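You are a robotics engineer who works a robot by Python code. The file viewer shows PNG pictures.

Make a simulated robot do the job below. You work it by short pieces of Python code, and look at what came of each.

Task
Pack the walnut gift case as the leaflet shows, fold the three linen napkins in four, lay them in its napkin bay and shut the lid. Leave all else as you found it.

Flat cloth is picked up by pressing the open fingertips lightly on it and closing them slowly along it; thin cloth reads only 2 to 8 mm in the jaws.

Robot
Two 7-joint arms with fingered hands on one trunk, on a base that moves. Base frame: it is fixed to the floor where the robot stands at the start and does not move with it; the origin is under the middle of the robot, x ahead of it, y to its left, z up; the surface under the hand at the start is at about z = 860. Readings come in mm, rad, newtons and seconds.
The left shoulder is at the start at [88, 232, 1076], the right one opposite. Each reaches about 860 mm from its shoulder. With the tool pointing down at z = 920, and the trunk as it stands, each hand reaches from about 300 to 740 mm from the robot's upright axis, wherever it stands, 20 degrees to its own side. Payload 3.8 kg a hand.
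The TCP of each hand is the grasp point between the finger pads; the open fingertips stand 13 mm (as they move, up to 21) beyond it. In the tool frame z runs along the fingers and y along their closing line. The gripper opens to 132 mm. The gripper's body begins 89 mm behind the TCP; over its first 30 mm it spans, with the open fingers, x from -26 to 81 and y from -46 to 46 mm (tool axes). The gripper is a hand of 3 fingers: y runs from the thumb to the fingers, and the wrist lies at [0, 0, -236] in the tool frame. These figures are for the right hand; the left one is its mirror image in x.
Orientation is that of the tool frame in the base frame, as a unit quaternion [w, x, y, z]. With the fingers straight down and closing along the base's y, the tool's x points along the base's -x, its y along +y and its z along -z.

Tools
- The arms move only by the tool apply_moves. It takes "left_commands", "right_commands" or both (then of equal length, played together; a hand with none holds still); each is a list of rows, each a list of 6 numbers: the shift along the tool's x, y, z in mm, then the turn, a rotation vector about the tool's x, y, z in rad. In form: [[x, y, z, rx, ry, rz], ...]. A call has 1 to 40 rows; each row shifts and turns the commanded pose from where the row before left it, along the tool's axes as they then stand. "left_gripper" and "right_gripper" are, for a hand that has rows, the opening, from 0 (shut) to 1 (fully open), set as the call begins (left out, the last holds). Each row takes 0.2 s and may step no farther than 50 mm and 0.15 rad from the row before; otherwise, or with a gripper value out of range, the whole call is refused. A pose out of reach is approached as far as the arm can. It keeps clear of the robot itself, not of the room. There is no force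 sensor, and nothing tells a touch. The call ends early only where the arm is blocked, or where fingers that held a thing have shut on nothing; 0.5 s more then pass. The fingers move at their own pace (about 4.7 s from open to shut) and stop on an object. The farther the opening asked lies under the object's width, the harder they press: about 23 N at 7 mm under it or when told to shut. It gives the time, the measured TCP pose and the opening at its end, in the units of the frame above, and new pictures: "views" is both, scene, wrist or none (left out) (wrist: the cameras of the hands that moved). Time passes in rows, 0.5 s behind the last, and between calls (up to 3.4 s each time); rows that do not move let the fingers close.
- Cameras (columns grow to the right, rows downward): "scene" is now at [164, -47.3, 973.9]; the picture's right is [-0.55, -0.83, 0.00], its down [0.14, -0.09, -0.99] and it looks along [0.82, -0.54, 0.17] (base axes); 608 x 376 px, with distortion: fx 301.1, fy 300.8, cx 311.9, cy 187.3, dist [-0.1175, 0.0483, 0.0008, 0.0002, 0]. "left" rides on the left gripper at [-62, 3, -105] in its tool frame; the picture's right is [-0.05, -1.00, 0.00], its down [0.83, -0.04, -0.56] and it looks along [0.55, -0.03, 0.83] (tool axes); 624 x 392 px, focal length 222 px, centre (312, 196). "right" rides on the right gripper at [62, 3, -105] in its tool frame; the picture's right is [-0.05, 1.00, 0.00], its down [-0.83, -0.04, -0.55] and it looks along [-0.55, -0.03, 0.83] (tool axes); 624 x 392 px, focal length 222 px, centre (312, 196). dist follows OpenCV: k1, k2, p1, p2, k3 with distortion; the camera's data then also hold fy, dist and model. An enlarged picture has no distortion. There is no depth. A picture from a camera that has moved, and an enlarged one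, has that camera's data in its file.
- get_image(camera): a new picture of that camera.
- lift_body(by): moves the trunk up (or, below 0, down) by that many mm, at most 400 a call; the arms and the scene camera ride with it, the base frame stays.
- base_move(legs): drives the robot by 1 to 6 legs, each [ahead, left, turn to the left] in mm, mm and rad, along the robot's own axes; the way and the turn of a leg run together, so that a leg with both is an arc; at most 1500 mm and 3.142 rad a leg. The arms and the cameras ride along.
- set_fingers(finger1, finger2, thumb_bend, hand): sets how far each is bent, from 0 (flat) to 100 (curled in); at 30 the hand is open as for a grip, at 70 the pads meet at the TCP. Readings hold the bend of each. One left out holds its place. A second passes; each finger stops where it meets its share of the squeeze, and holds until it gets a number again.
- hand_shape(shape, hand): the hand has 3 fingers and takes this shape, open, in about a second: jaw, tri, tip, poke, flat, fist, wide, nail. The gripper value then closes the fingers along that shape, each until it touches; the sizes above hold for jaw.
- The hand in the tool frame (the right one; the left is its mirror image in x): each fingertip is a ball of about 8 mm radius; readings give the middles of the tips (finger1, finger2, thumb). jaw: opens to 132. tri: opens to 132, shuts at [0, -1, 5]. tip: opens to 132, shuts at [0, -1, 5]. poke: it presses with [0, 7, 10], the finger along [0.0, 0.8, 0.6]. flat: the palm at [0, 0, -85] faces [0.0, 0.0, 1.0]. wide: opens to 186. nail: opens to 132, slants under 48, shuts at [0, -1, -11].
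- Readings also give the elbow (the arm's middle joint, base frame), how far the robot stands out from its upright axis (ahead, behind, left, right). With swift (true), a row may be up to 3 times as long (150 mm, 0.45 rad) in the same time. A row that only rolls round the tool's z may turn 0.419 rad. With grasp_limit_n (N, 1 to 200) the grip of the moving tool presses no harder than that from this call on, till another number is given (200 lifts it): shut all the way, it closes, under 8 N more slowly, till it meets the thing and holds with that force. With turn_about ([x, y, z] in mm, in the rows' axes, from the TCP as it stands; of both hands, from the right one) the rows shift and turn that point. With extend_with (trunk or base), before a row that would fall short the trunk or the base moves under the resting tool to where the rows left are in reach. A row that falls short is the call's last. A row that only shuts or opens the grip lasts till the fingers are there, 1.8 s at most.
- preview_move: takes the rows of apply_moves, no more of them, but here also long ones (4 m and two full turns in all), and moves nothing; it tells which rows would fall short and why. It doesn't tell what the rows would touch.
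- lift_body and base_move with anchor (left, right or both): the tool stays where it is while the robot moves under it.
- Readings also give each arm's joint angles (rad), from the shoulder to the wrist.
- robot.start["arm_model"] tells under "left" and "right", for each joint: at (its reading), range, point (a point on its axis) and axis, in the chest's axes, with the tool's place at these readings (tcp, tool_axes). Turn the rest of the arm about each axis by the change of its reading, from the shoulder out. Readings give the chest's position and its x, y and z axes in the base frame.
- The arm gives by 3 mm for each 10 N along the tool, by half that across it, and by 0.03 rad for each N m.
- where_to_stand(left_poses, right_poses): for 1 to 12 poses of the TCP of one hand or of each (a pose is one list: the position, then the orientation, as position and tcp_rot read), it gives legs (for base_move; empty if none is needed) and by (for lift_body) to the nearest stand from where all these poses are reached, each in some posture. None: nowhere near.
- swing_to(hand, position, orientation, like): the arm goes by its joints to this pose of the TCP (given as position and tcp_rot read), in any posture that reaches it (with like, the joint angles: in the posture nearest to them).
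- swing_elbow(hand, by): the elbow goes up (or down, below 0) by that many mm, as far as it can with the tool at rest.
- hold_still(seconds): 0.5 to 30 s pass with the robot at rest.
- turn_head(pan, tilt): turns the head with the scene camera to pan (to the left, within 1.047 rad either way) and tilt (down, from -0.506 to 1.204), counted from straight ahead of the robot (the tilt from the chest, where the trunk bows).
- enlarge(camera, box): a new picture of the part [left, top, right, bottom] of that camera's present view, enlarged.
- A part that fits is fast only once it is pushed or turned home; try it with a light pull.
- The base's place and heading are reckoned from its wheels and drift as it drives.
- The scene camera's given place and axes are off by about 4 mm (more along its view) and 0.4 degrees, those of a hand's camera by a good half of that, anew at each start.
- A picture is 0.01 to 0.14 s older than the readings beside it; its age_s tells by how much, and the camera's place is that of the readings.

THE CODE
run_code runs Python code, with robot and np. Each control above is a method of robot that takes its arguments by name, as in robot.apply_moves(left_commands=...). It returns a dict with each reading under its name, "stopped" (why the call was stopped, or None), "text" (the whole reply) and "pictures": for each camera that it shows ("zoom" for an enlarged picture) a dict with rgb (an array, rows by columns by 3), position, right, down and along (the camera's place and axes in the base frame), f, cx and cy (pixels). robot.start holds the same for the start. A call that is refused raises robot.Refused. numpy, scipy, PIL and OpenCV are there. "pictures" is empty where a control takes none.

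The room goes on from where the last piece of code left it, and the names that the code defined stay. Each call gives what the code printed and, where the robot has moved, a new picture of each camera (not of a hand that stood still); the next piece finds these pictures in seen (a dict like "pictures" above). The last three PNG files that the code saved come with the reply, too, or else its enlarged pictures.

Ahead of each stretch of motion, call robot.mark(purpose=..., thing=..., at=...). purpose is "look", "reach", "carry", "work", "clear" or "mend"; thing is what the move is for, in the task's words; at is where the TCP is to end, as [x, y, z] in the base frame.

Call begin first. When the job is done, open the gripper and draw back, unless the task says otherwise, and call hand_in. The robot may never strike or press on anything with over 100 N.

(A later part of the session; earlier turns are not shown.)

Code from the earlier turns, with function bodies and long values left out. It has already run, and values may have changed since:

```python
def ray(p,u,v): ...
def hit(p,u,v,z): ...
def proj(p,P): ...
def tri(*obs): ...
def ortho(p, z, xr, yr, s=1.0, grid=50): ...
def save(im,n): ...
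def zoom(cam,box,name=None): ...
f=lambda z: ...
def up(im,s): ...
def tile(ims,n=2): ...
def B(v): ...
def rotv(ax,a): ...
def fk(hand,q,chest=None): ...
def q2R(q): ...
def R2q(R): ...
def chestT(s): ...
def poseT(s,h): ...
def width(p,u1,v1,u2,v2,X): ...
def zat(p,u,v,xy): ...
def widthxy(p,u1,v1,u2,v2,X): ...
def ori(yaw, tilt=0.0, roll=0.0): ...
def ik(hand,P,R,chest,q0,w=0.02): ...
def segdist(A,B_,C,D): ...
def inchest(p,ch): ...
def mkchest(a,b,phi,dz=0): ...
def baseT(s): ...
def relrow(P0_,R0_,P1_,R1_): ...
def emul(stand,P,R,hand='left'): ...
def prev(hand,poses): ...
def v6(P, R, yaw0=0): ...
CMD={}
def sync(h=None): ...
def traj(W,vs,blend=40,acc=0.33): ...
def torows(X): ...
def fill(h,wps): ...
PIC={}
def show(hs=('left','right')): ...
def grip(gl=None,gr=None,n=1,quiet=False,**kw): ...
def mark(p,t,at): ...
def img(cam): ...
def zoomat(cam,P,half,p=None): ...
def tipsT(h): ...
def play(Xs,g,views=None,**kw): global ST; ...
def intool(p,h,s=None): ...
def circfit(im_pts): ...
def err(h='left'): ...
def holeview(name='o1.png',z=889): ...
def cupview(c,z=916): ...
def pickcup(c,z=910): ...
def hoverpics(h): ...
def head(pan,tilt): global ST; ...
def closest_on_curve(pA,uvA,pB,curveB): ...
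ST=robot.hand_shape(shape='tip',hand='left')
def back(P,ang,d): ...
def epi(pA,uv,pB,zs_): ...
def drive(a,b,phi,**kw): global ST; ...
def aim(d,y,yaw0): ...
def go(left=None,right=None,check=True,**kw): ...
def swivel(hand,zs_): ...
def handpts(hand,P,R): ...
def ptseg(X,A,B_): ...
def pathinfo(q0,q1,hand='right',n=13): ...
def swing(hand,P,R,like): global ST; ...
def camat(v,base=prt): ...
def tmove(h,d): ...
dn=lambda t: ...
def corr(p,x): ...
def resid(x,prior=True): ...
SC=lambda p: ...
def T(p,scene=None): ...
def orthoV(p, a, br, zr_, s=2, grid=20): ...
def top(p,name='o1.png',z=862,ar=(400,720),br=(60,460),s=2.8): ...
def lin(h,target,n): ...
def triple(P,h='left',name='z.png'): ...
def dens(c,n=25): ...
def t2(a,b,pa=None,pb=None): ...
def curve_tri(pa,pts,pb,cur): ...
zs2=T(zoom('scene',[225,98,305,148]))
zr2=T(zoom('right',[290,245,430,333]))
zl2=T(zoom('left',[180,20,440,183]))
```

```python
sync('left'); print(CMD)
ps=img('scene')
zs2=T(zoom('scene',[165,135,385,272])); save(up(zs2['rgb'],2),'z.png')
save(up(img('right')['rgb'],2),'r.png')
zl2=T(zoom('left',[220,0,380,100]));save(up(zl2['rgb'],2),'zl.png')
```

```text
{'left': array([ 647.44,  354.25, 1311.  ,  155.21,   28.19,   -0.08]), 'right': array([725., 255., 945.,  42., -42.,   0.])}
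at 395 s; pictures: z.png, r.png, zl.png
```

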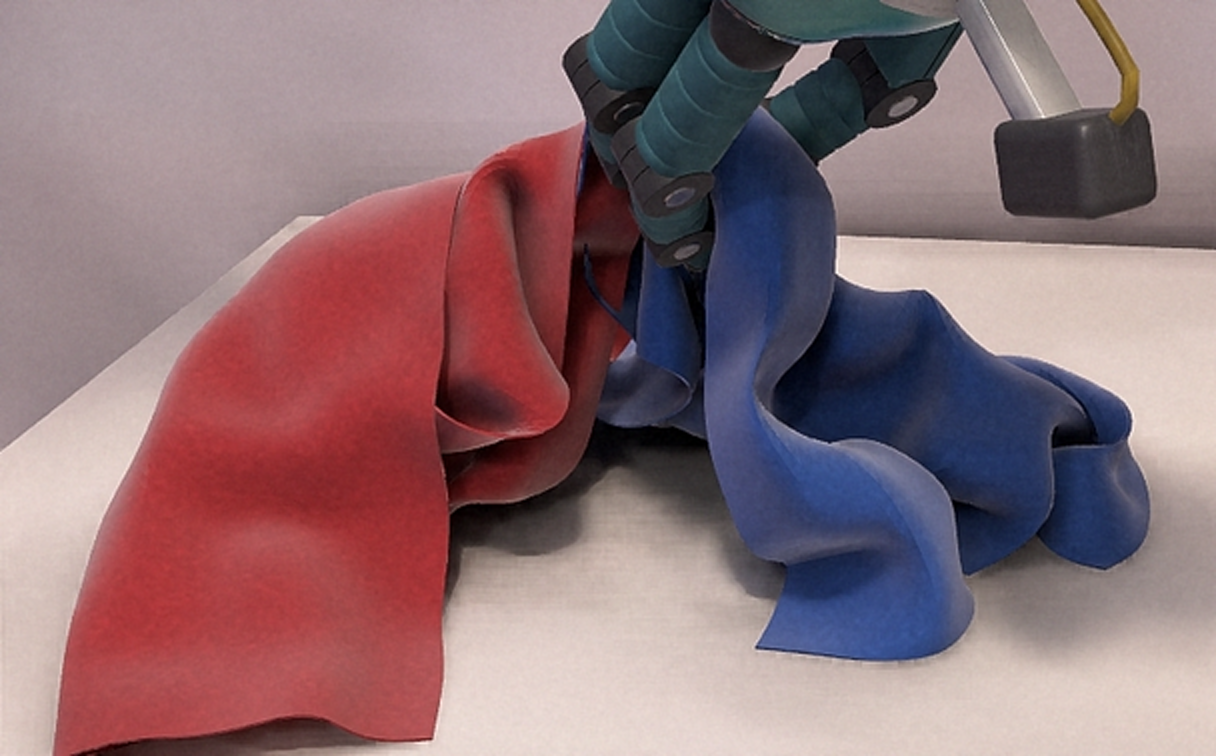

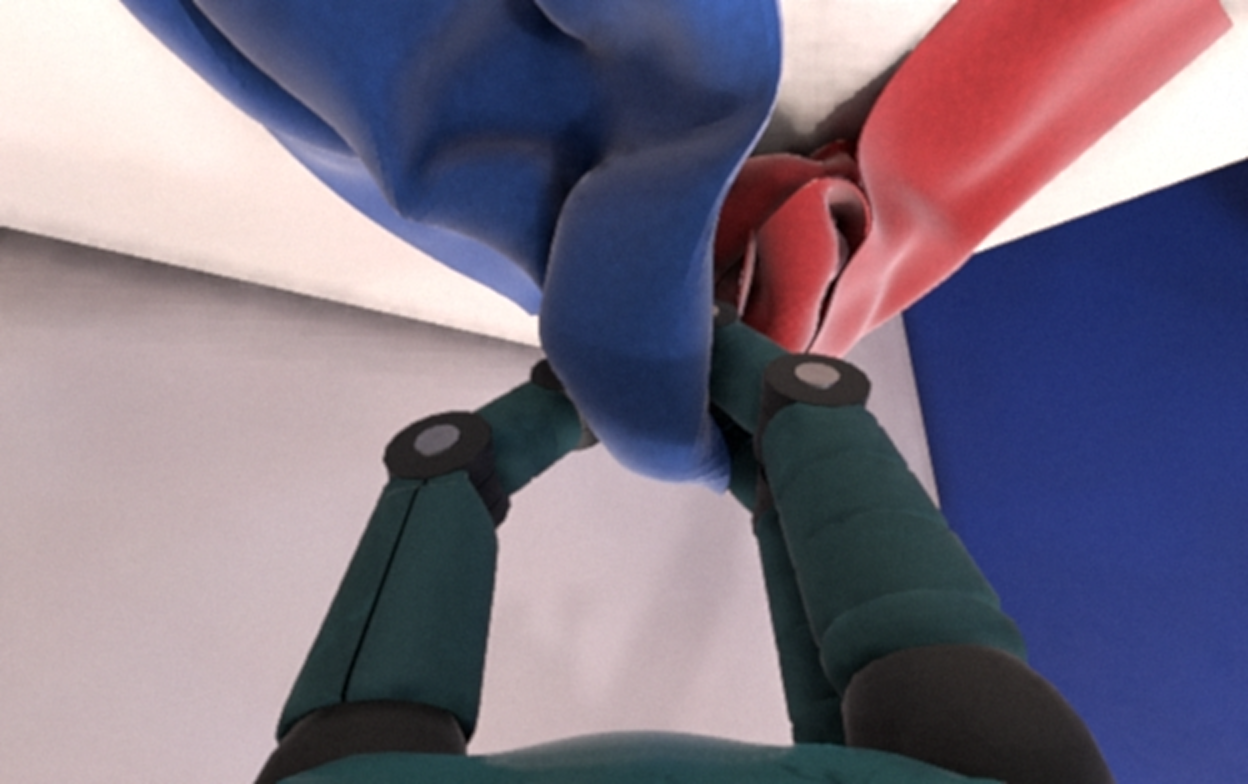

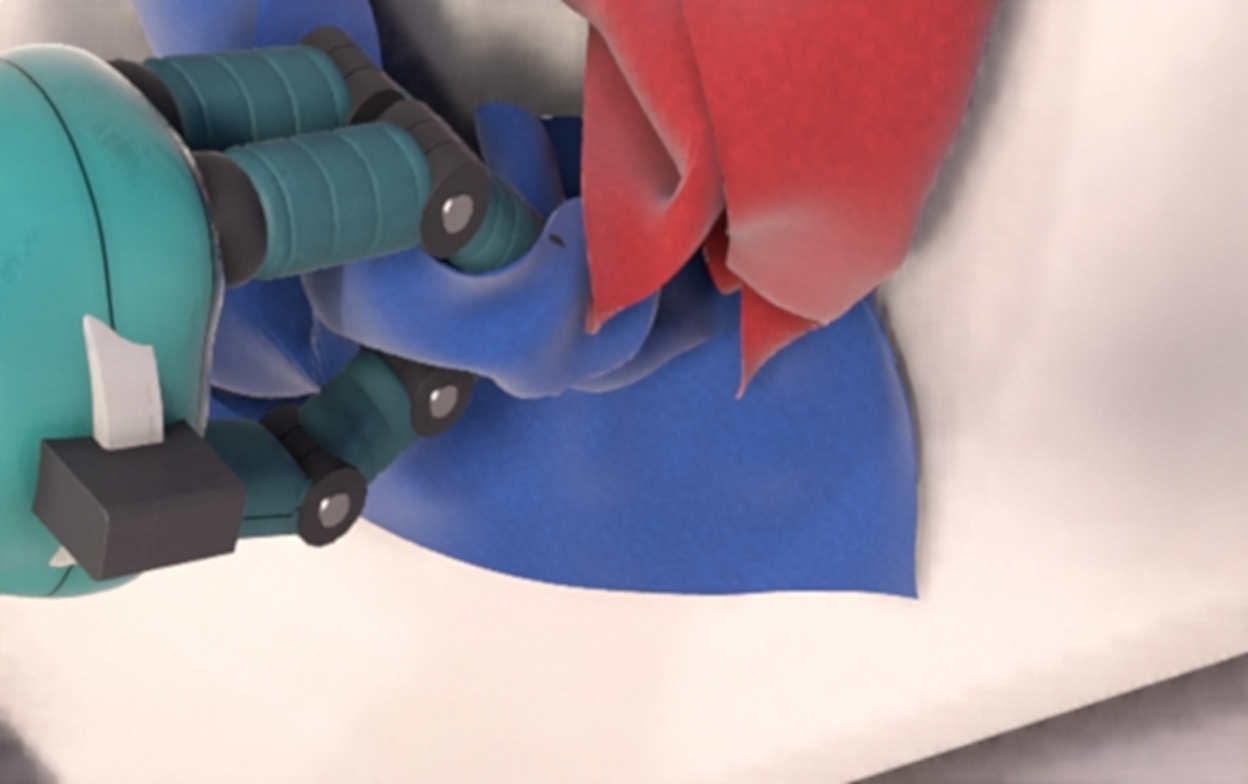

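```python
zs2=T(zoom('scene',[235,153,320,206])); 
im=np.clip((zs2['rgb']/255.)**0.6*255,0,255).astype(np.uint8); save(up(im,2),'z.png')
zl2=T(zoom('left',[265,0,345,50]));save(up(zl2['rgb'],2),'zl.png')
zr2=T(zoom('right',[330,60,470,148+40])); zr2=T(zoom('right',[300,60,500,186])); save(up(zr2['rgb'],2),'zr.png')
```

```text
at 395 s; pictures: z.png, zl.png, zr.png
```

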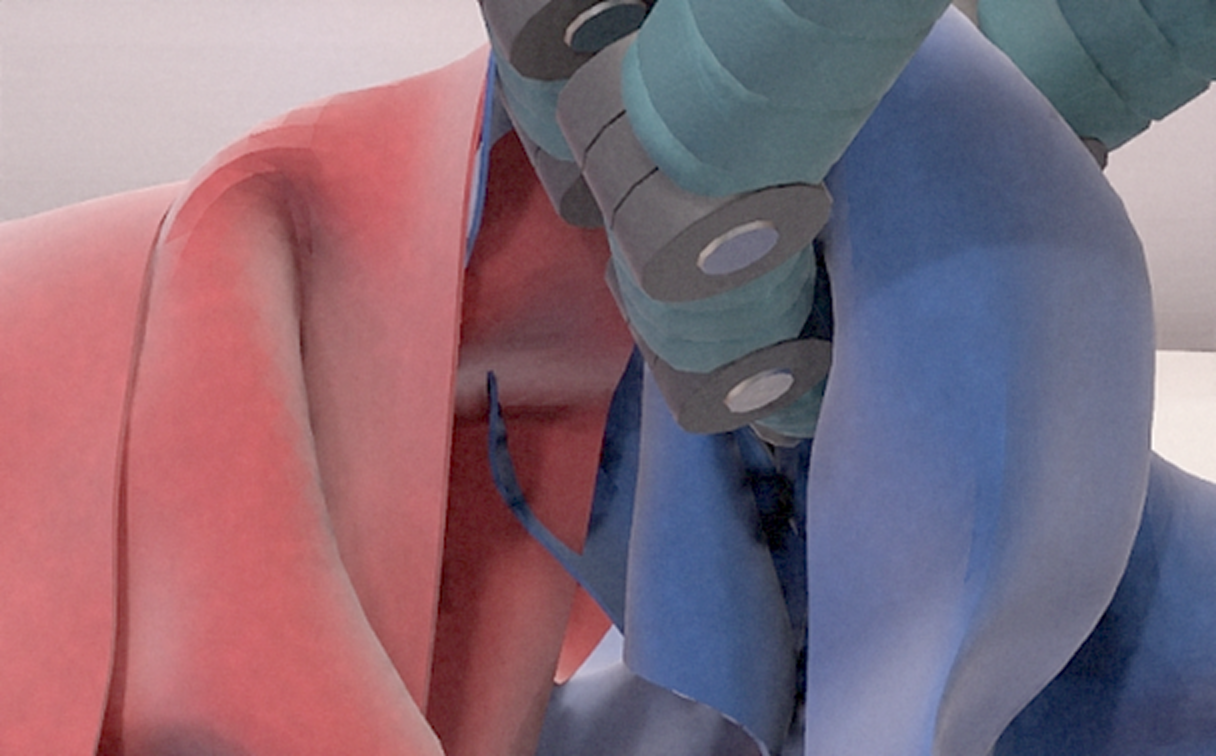

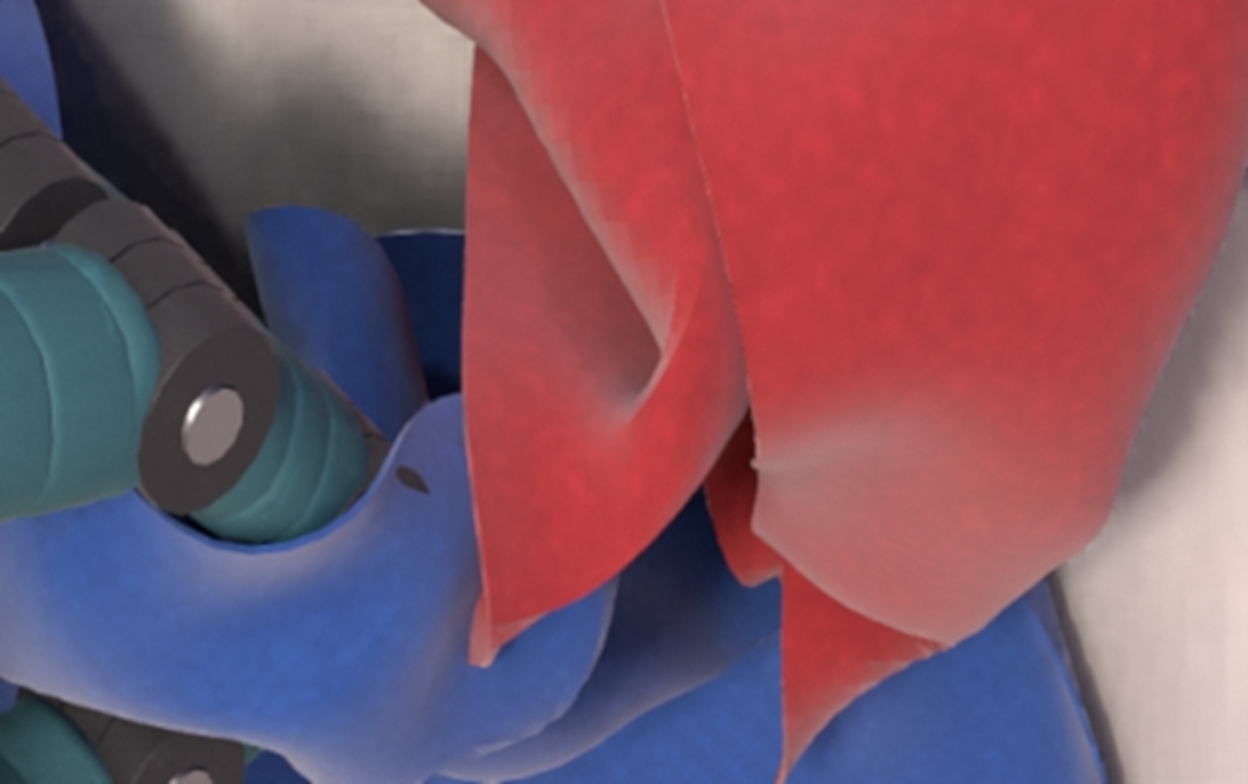

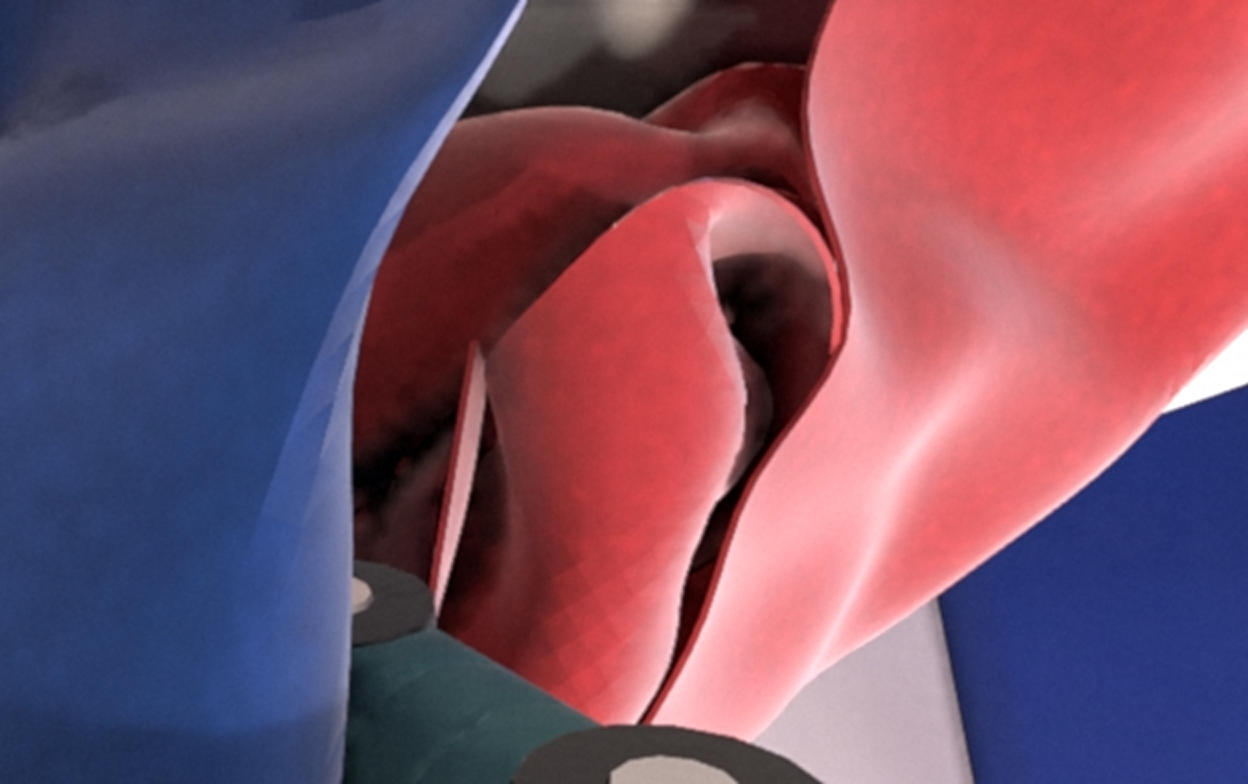

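```python
mark('mend','blue napkin',(650,235,1200))
go(left=[(610,420,1220,145,35,0),(560,445,1100,135,42,0),(550,440,1040,130,45,0)],right=[(710,245,1020,42,-36,0),(680,238,1130,42,-26,0),(660,235,1170,42,-20,0)],v=[26,26,18],blend=40,gl=38,views='both')
zs=zoomat('scene',(670,260,1000),190); save(up(zs['rgb'],2),'z.png')
save(up(img('right')['rgb'],2),'r.png'); save(up(img('left')['rgb'],2),'l.png')
```

```text
left at [ 548.7  440.1 1039.7  130.1   44.8   -0.4] err [-1.3  0.1 -0.3  0.1 -0.2 -0.4] w 38.5 q [ 1.73  1.9  -1.71  2.28 -1.13  0.54  1.17] elbow [ 199.  723. 1286.] tips [[-12.0, 26.8, 4.5], [11.8, 27.9, 6.1], [-0.5, -28.2, 4.0]]
right at [ 658.6  237.3 1175.4   42.6  -20.2    0.1] err [-1.4  2.3  5.4  0.6 -0.2  0.1] w 0.0 q [ 2.33  0.65 -1.71  1.35  2.14 -1.18 -1.21] elbow [ 436.  -69. 1396.] tips [[12.3, 2.1, 6.1], [-11.9, 4.3, 6.1], [0.1, -3.0, 3.9]]
t 397.9 stopped None chest [ 132.  177. 1179.]
at 401 s; pictures: scene, right, left, z.png, r.png, l.png
```

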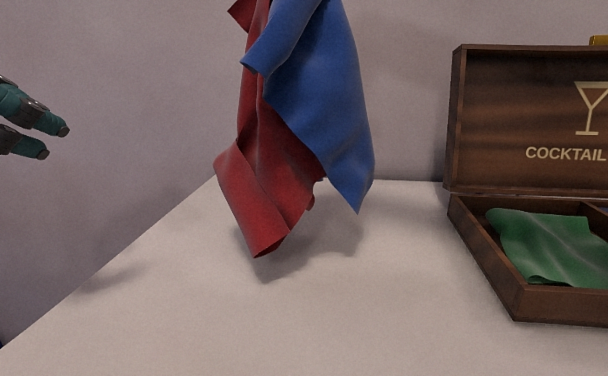

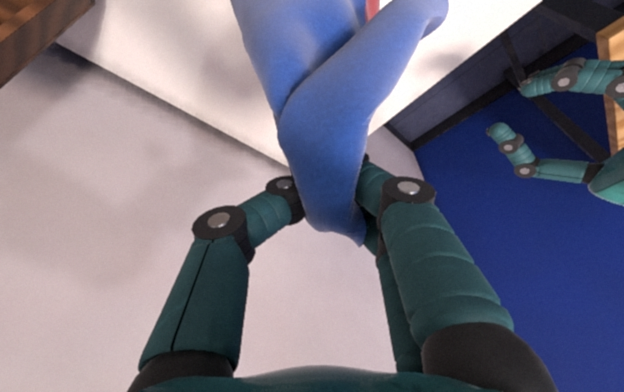

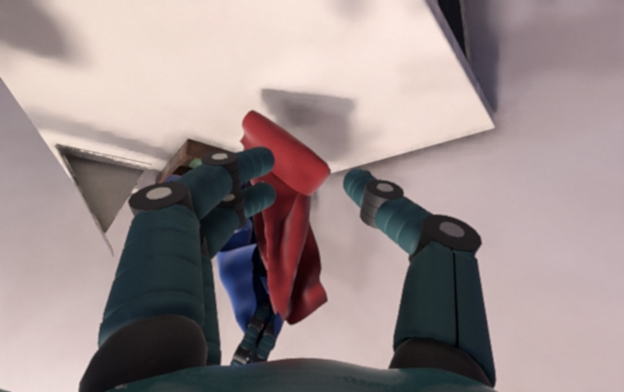

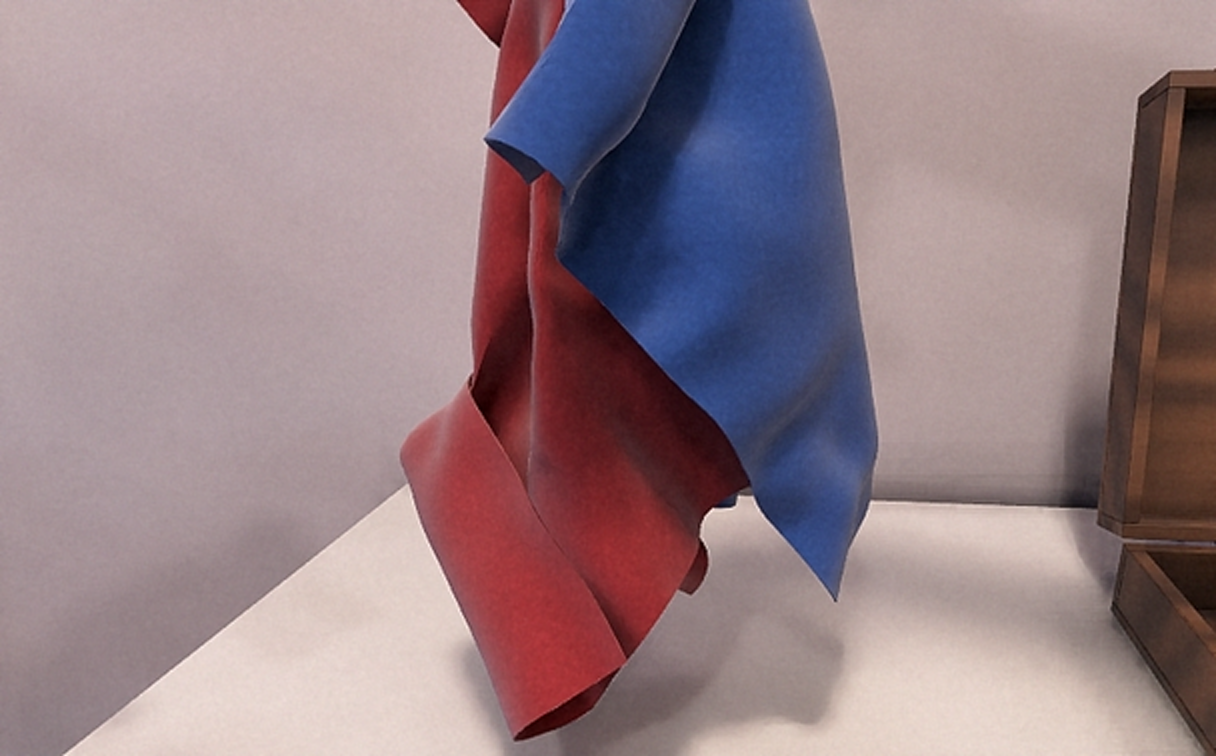

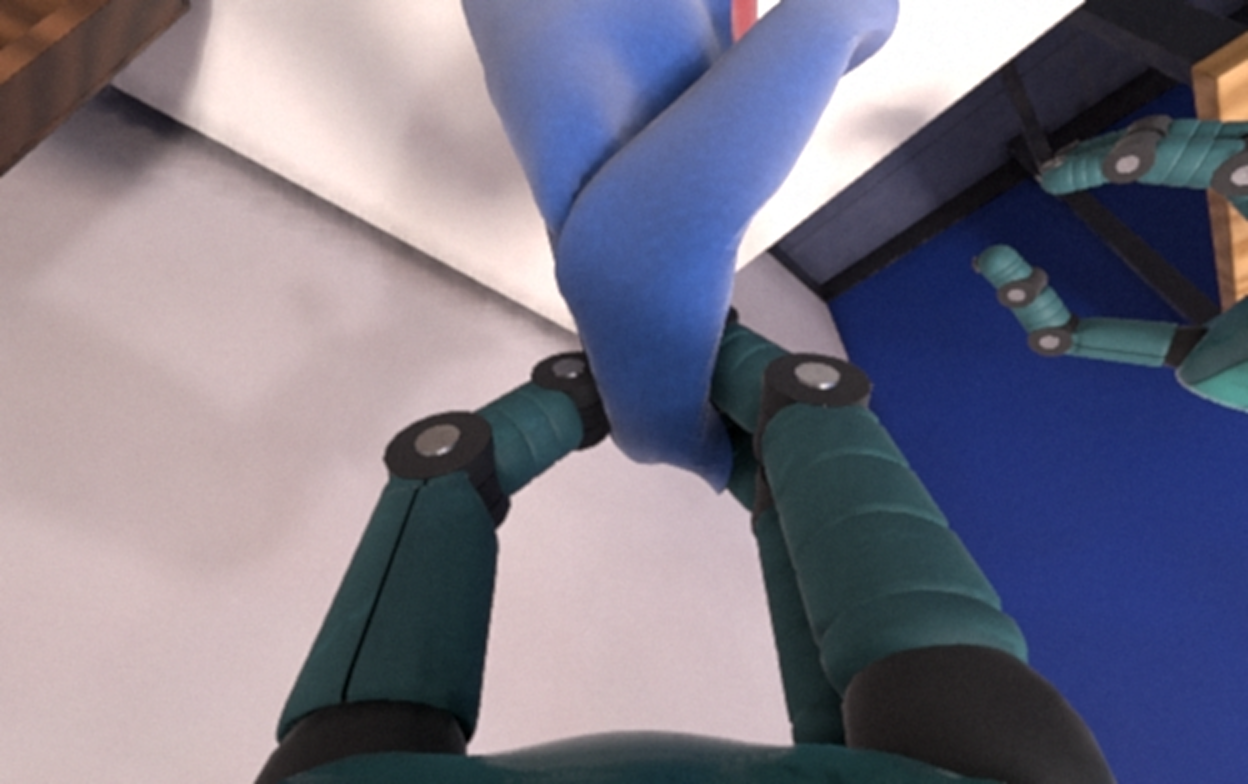

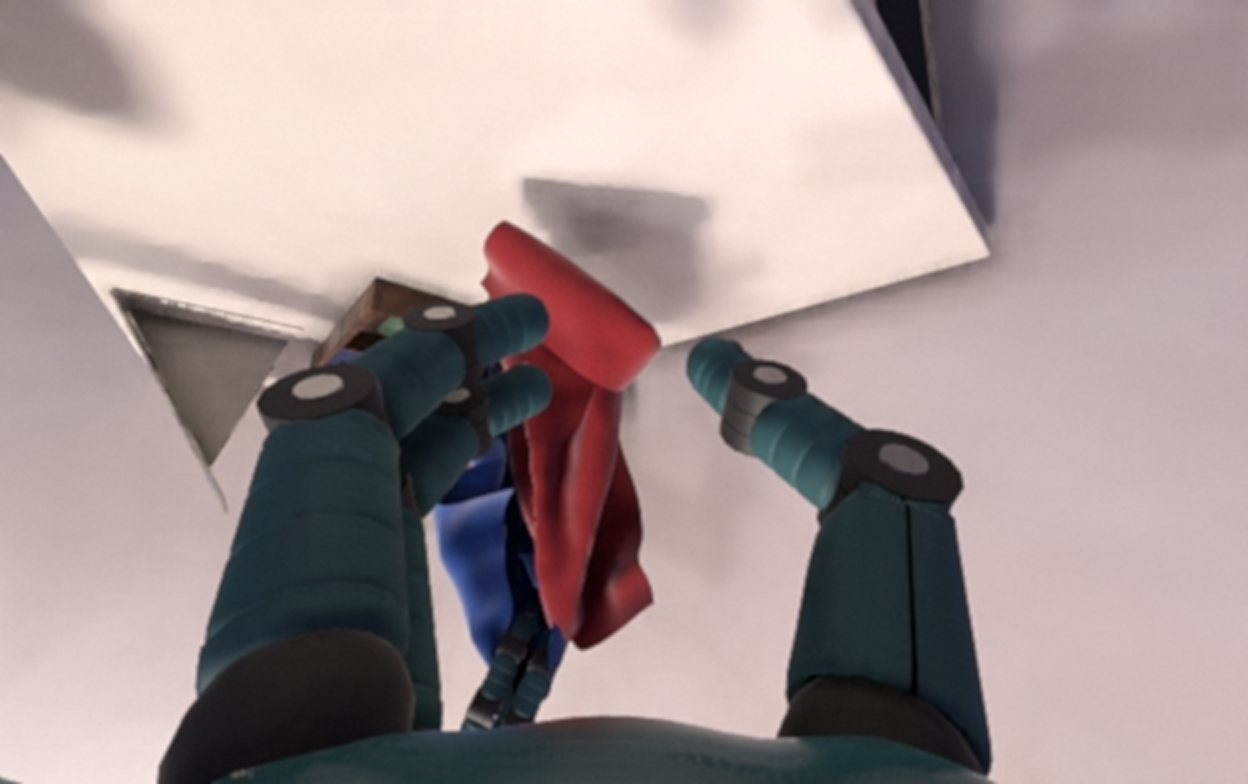

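```python
sync('right'); CMD['right'][2]+=0.7; print(CMD)
zs2=T(zoom('scene',[190,110,310,184])); save(up(zs2['rgb'],2),'z.png')
zl2=T(zoom('left',[220,140,370,234])); save(up(zl2['rgb'],2),'zl.png')
zl3=T(zoom('left',[160,200,400,351])); save(up(zl3['rgb'],2),'zl3.png')
```

```text
{'left': array([ 550.,  440., 1040.,  130.,   45.,    0.]), 'right': array([ 658.63,  237.32, 1176.1 ,   42.61,  -20.23,    0.1 ])}
at 401 s; pictures: z.png, zl.png, zl3.png
```

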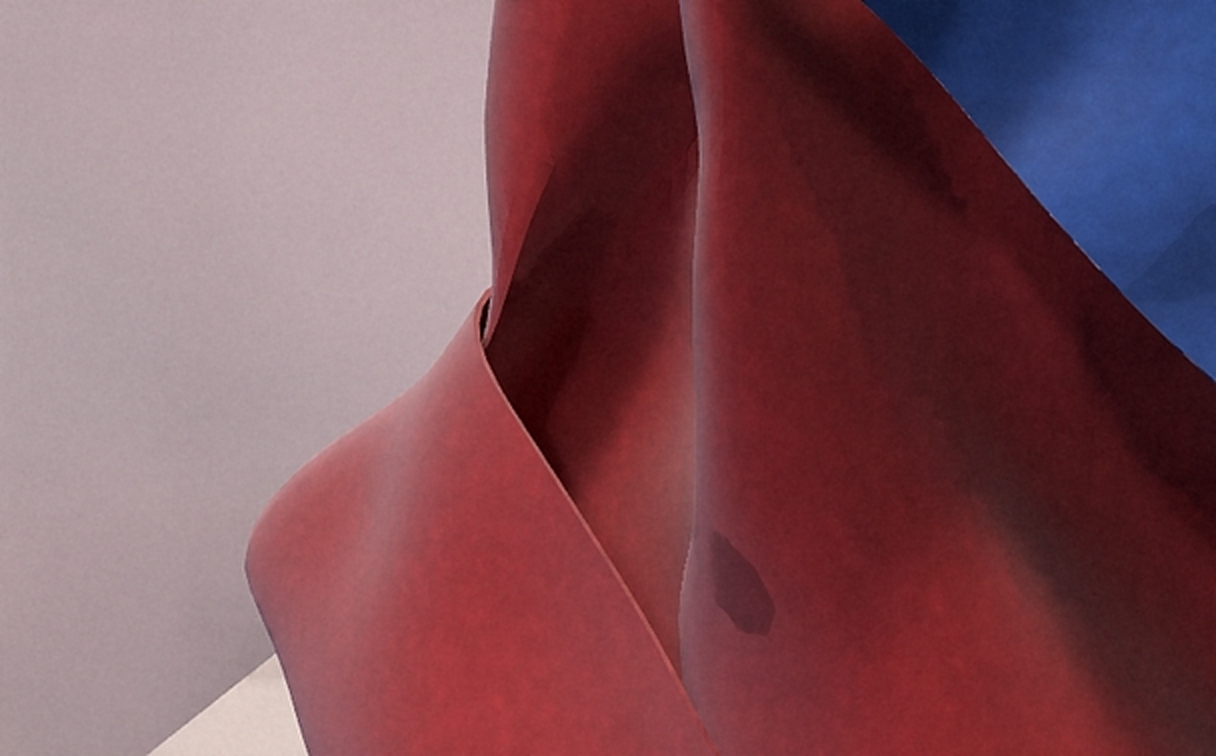

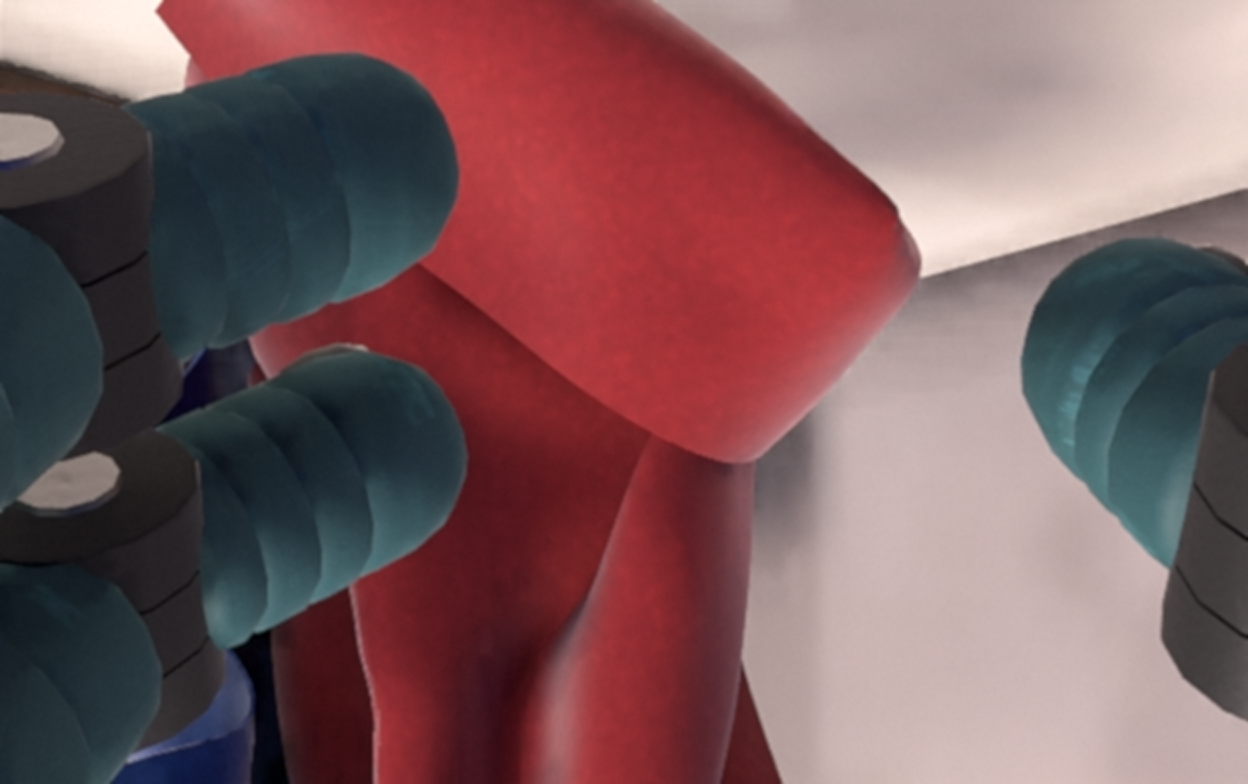

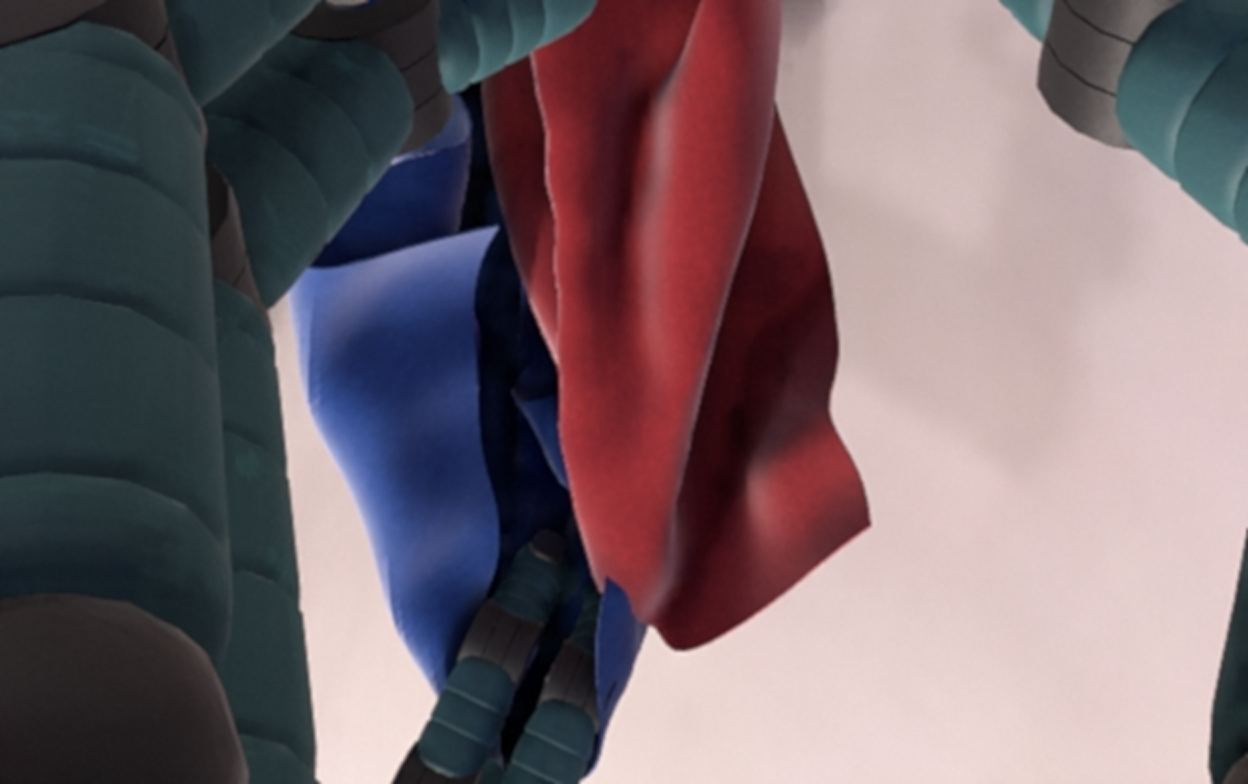

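```python
zs2=T(zoom('scene',[210,118,274,158])); 
save(up(np.clip((zs2['rgb']/255.)**0.6*255,0,255).astype(np.uint8),2),'z.png')
zs3=T(zoom('scene',[200,150,360,270-21])); zs3=T(zoom('scene',[190,150,390,274])); save(up(np.clip((zs3['rgb']/255.)**0.7*255,0,255).astype(np.uint8),2),'z3.png')
zs4=T(zoom('scene',[200,0,360,99])); save(up(np.clip((zs4['rgb']/255.)**0.7*255,0,255).astype(np.uint8),2),'z4.png')
```

```text
at 401 s; pictures: z.png, z3.png, z4.png
```

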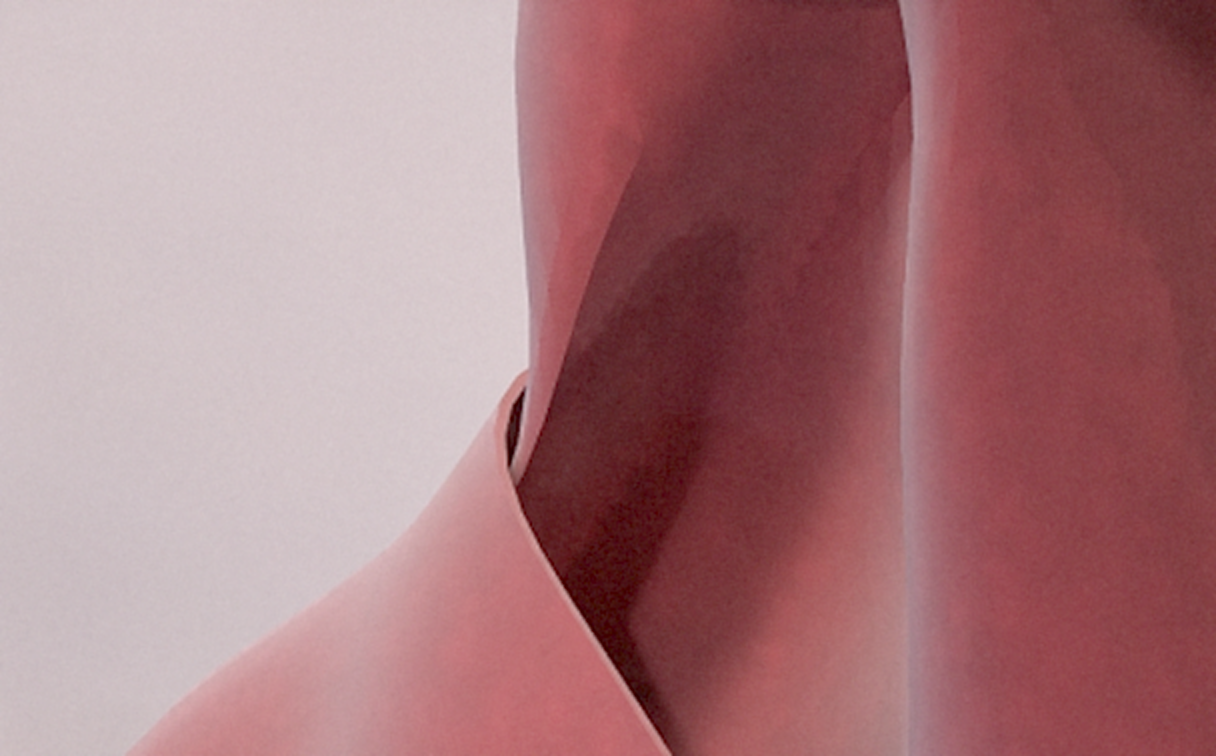

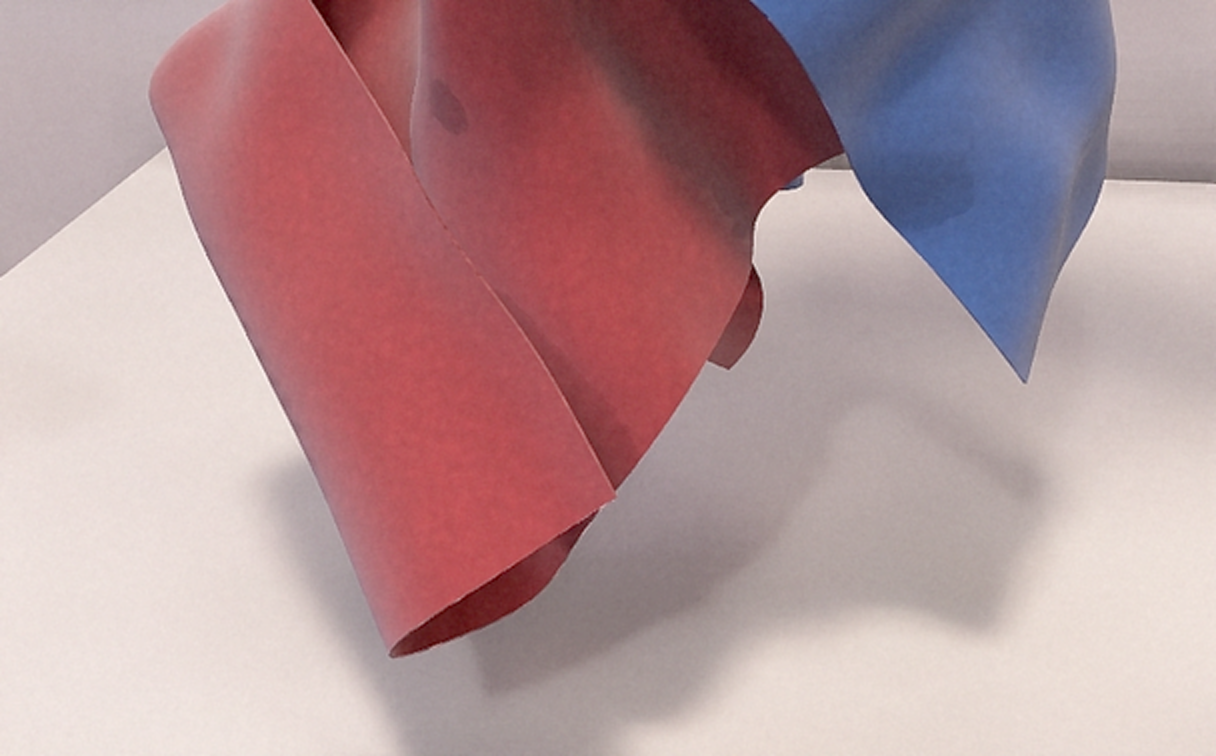

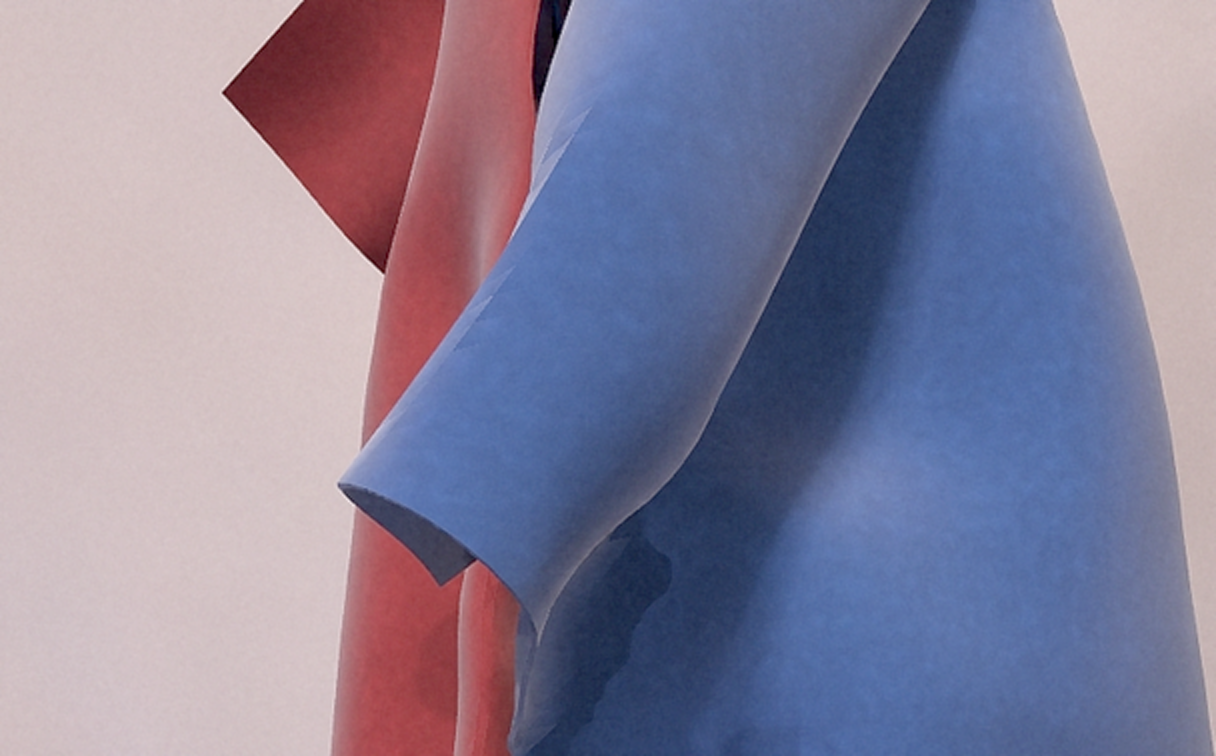

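```python
pl=img('left'); P,R=poseT(ST,'right')
o,d=ray(zs3,1025/2,380/2)
for t in range(300,480,20):
    X=o+d*t; print(t,X,round(np.linalg.norm(X-P)),proj(pl,X))
print('D',tri((zs3,612/2,495/2),(zl2,157/2,10/2)))
print('Q',tri((zs4,441/2,586/2),(zl3,498/2,226/2)))
print('B',tri((zs4,223/2,93/2),(zl3,871/2,526/2)))
zl4=T(zoom('left',[140,140,260,215])); save(up(zl4['rgb'],2),'zl.png')
```

```text
300 [607.1  175.24 946.1 ] 243 [233.38 162.75]
320 [624.96 174.25 937.15] 249 [243.67 160.68]
340 [642.81 173.26 928.19] 256 [253.24 158.76]
360 [660.67 172.27 919.23] 264 [262.16 156.97]
380 [678.52 171.28 910.28] 274 [270.49 155.29]
400 [696.38 170.28 901.32] 285 [278.28 153.72]
420 [714.23 169.29 892.36] 296 [285.6  152.25]
440 [732.09 168.3  883.41] 309 [292.48 150.87]
460 [749.94 167.31 874.45] 322 [298.96 149.56]
D (array([585.7 , 240.64, 934.41]), [1.3, 1.3])
Q (array([ 609.87,  271.83, 1075.17]), [0.5, 0.5])
B (array([ 688.14,  323.41, 1142.48]), [0.3, 0.3])
at 401 s; pictures: zl.png
```

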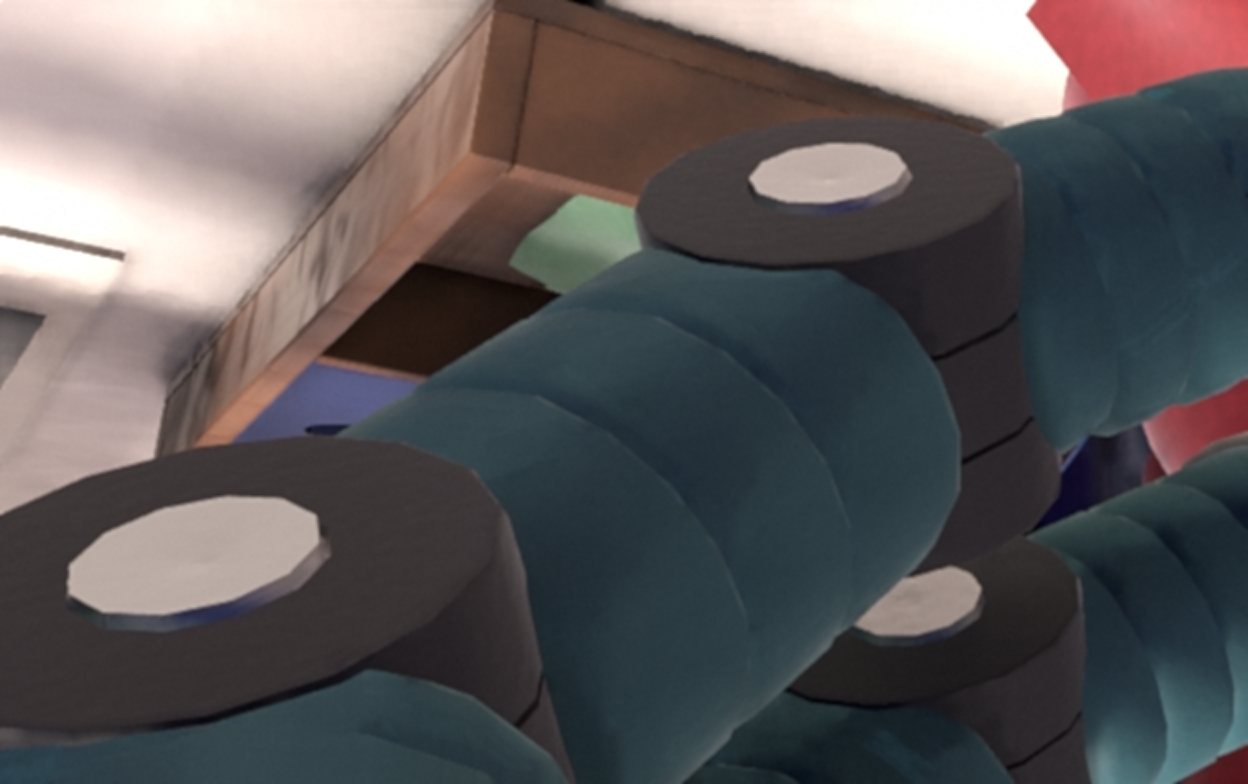

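```python
mark('reach','blue napkin',(595,280,1000))
go(right=[(655,255,1210,-15,-12,-16),(650,270,1240,-68,0,-22)],v=18,blend=30,views='both')
zs=zoomat('scene',(640,275,1030),190); save(up(zs['rgb'],2),'z.png')
zl=zoomat('left',(630,275,1030),150); save(up(zl['rgb'],2),'l.png')
```

```text
right at [ 651.3  269.3 1239.4  -68.4    0.2  -22.1] err [ 1.3 -0.7 -0.6 -0.4  0.2 -0.1] w 0.0 q [ 2.59  0.48 -1.95  1.16  2.36 -1.22  0.64] elbow [ 388.   -2. 1444.] tips [[12.1, 3.8, 7.3], [-12.2, 2.0, 5.0], [0.2, -1.7, 3.5]]
t 408.1 stopped None chest [ 133.  177. 1178.]
at 410 s; pictures: scene, right, z.png, l.png
```

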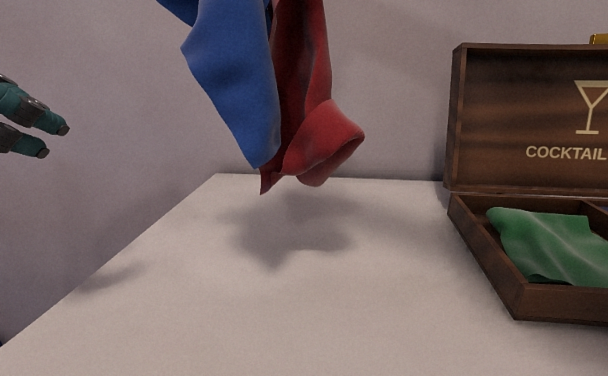

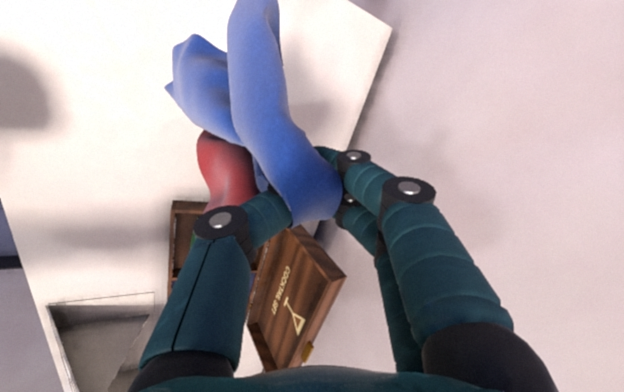

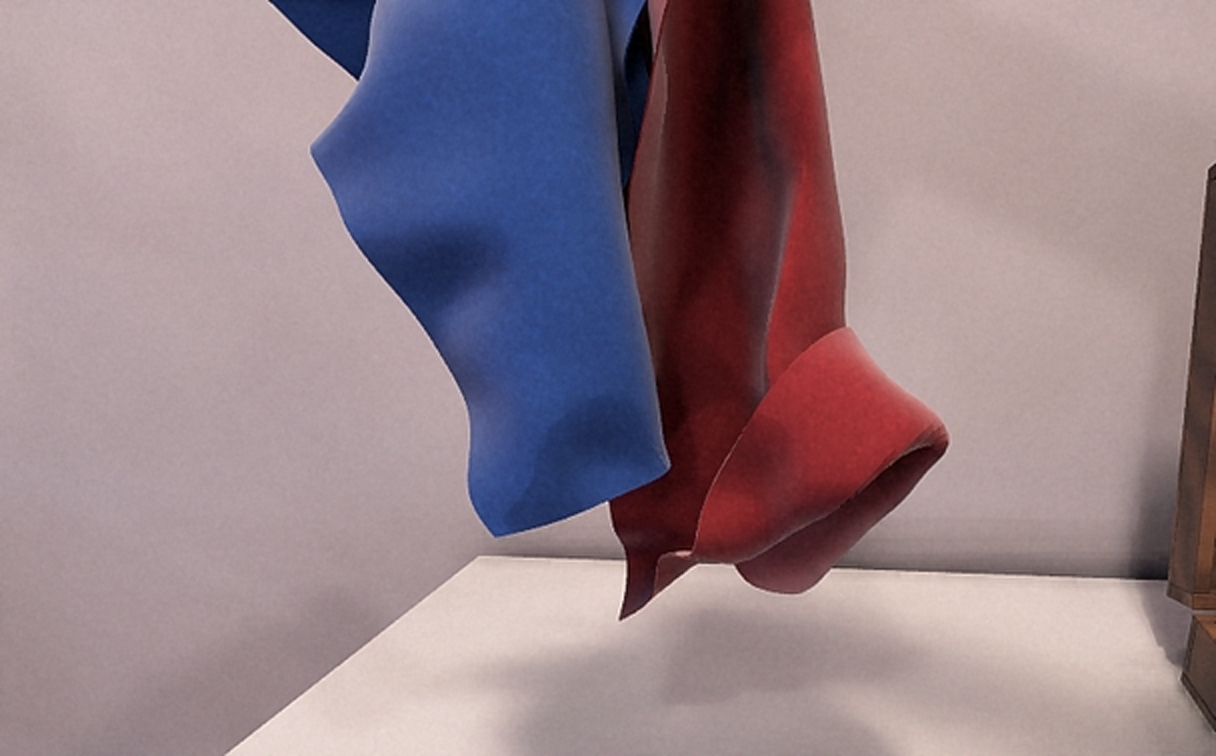

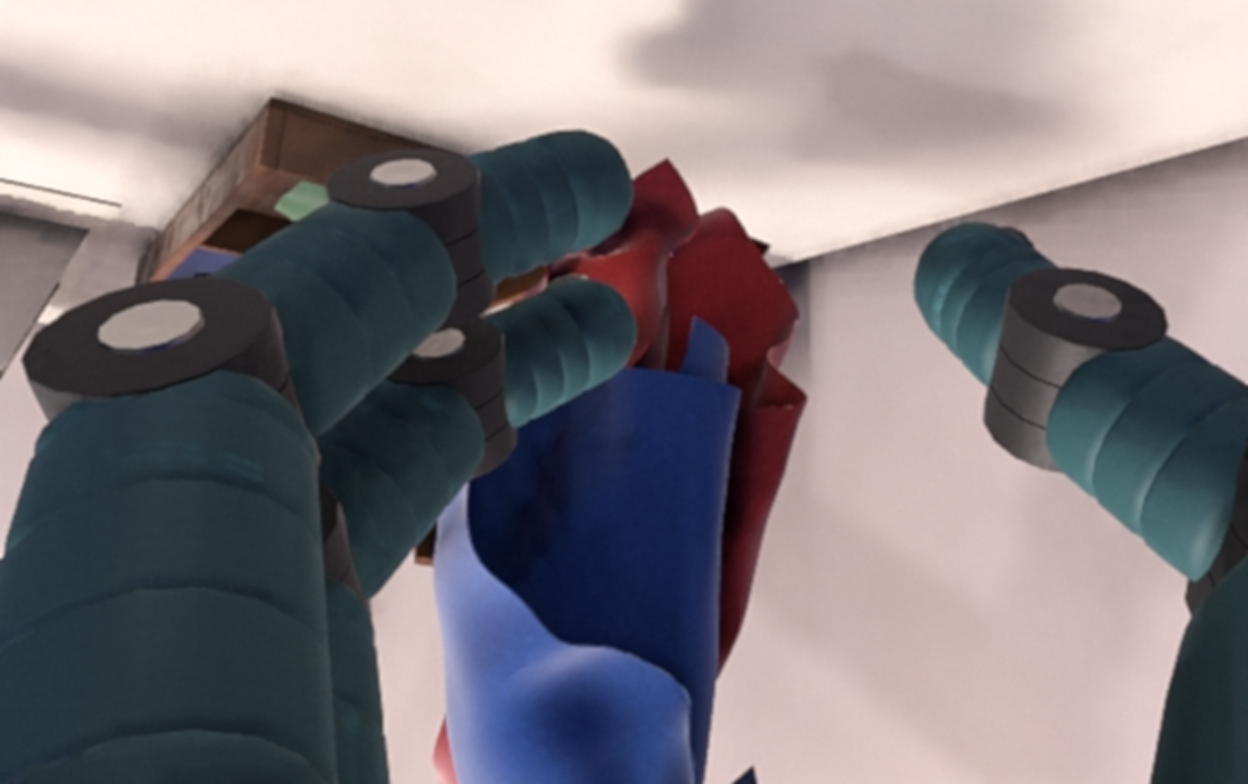

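```python
zs=zoomat('scene',(600,265,1000),80); save(up(zs['rgb'],2),'z.png')
zr=T(zoom('right',[110,10,290,123])); save(up(zr['rgb'],2),'zr.png')
```

```text
at 411 s; pictures: z.png, zr.png
```

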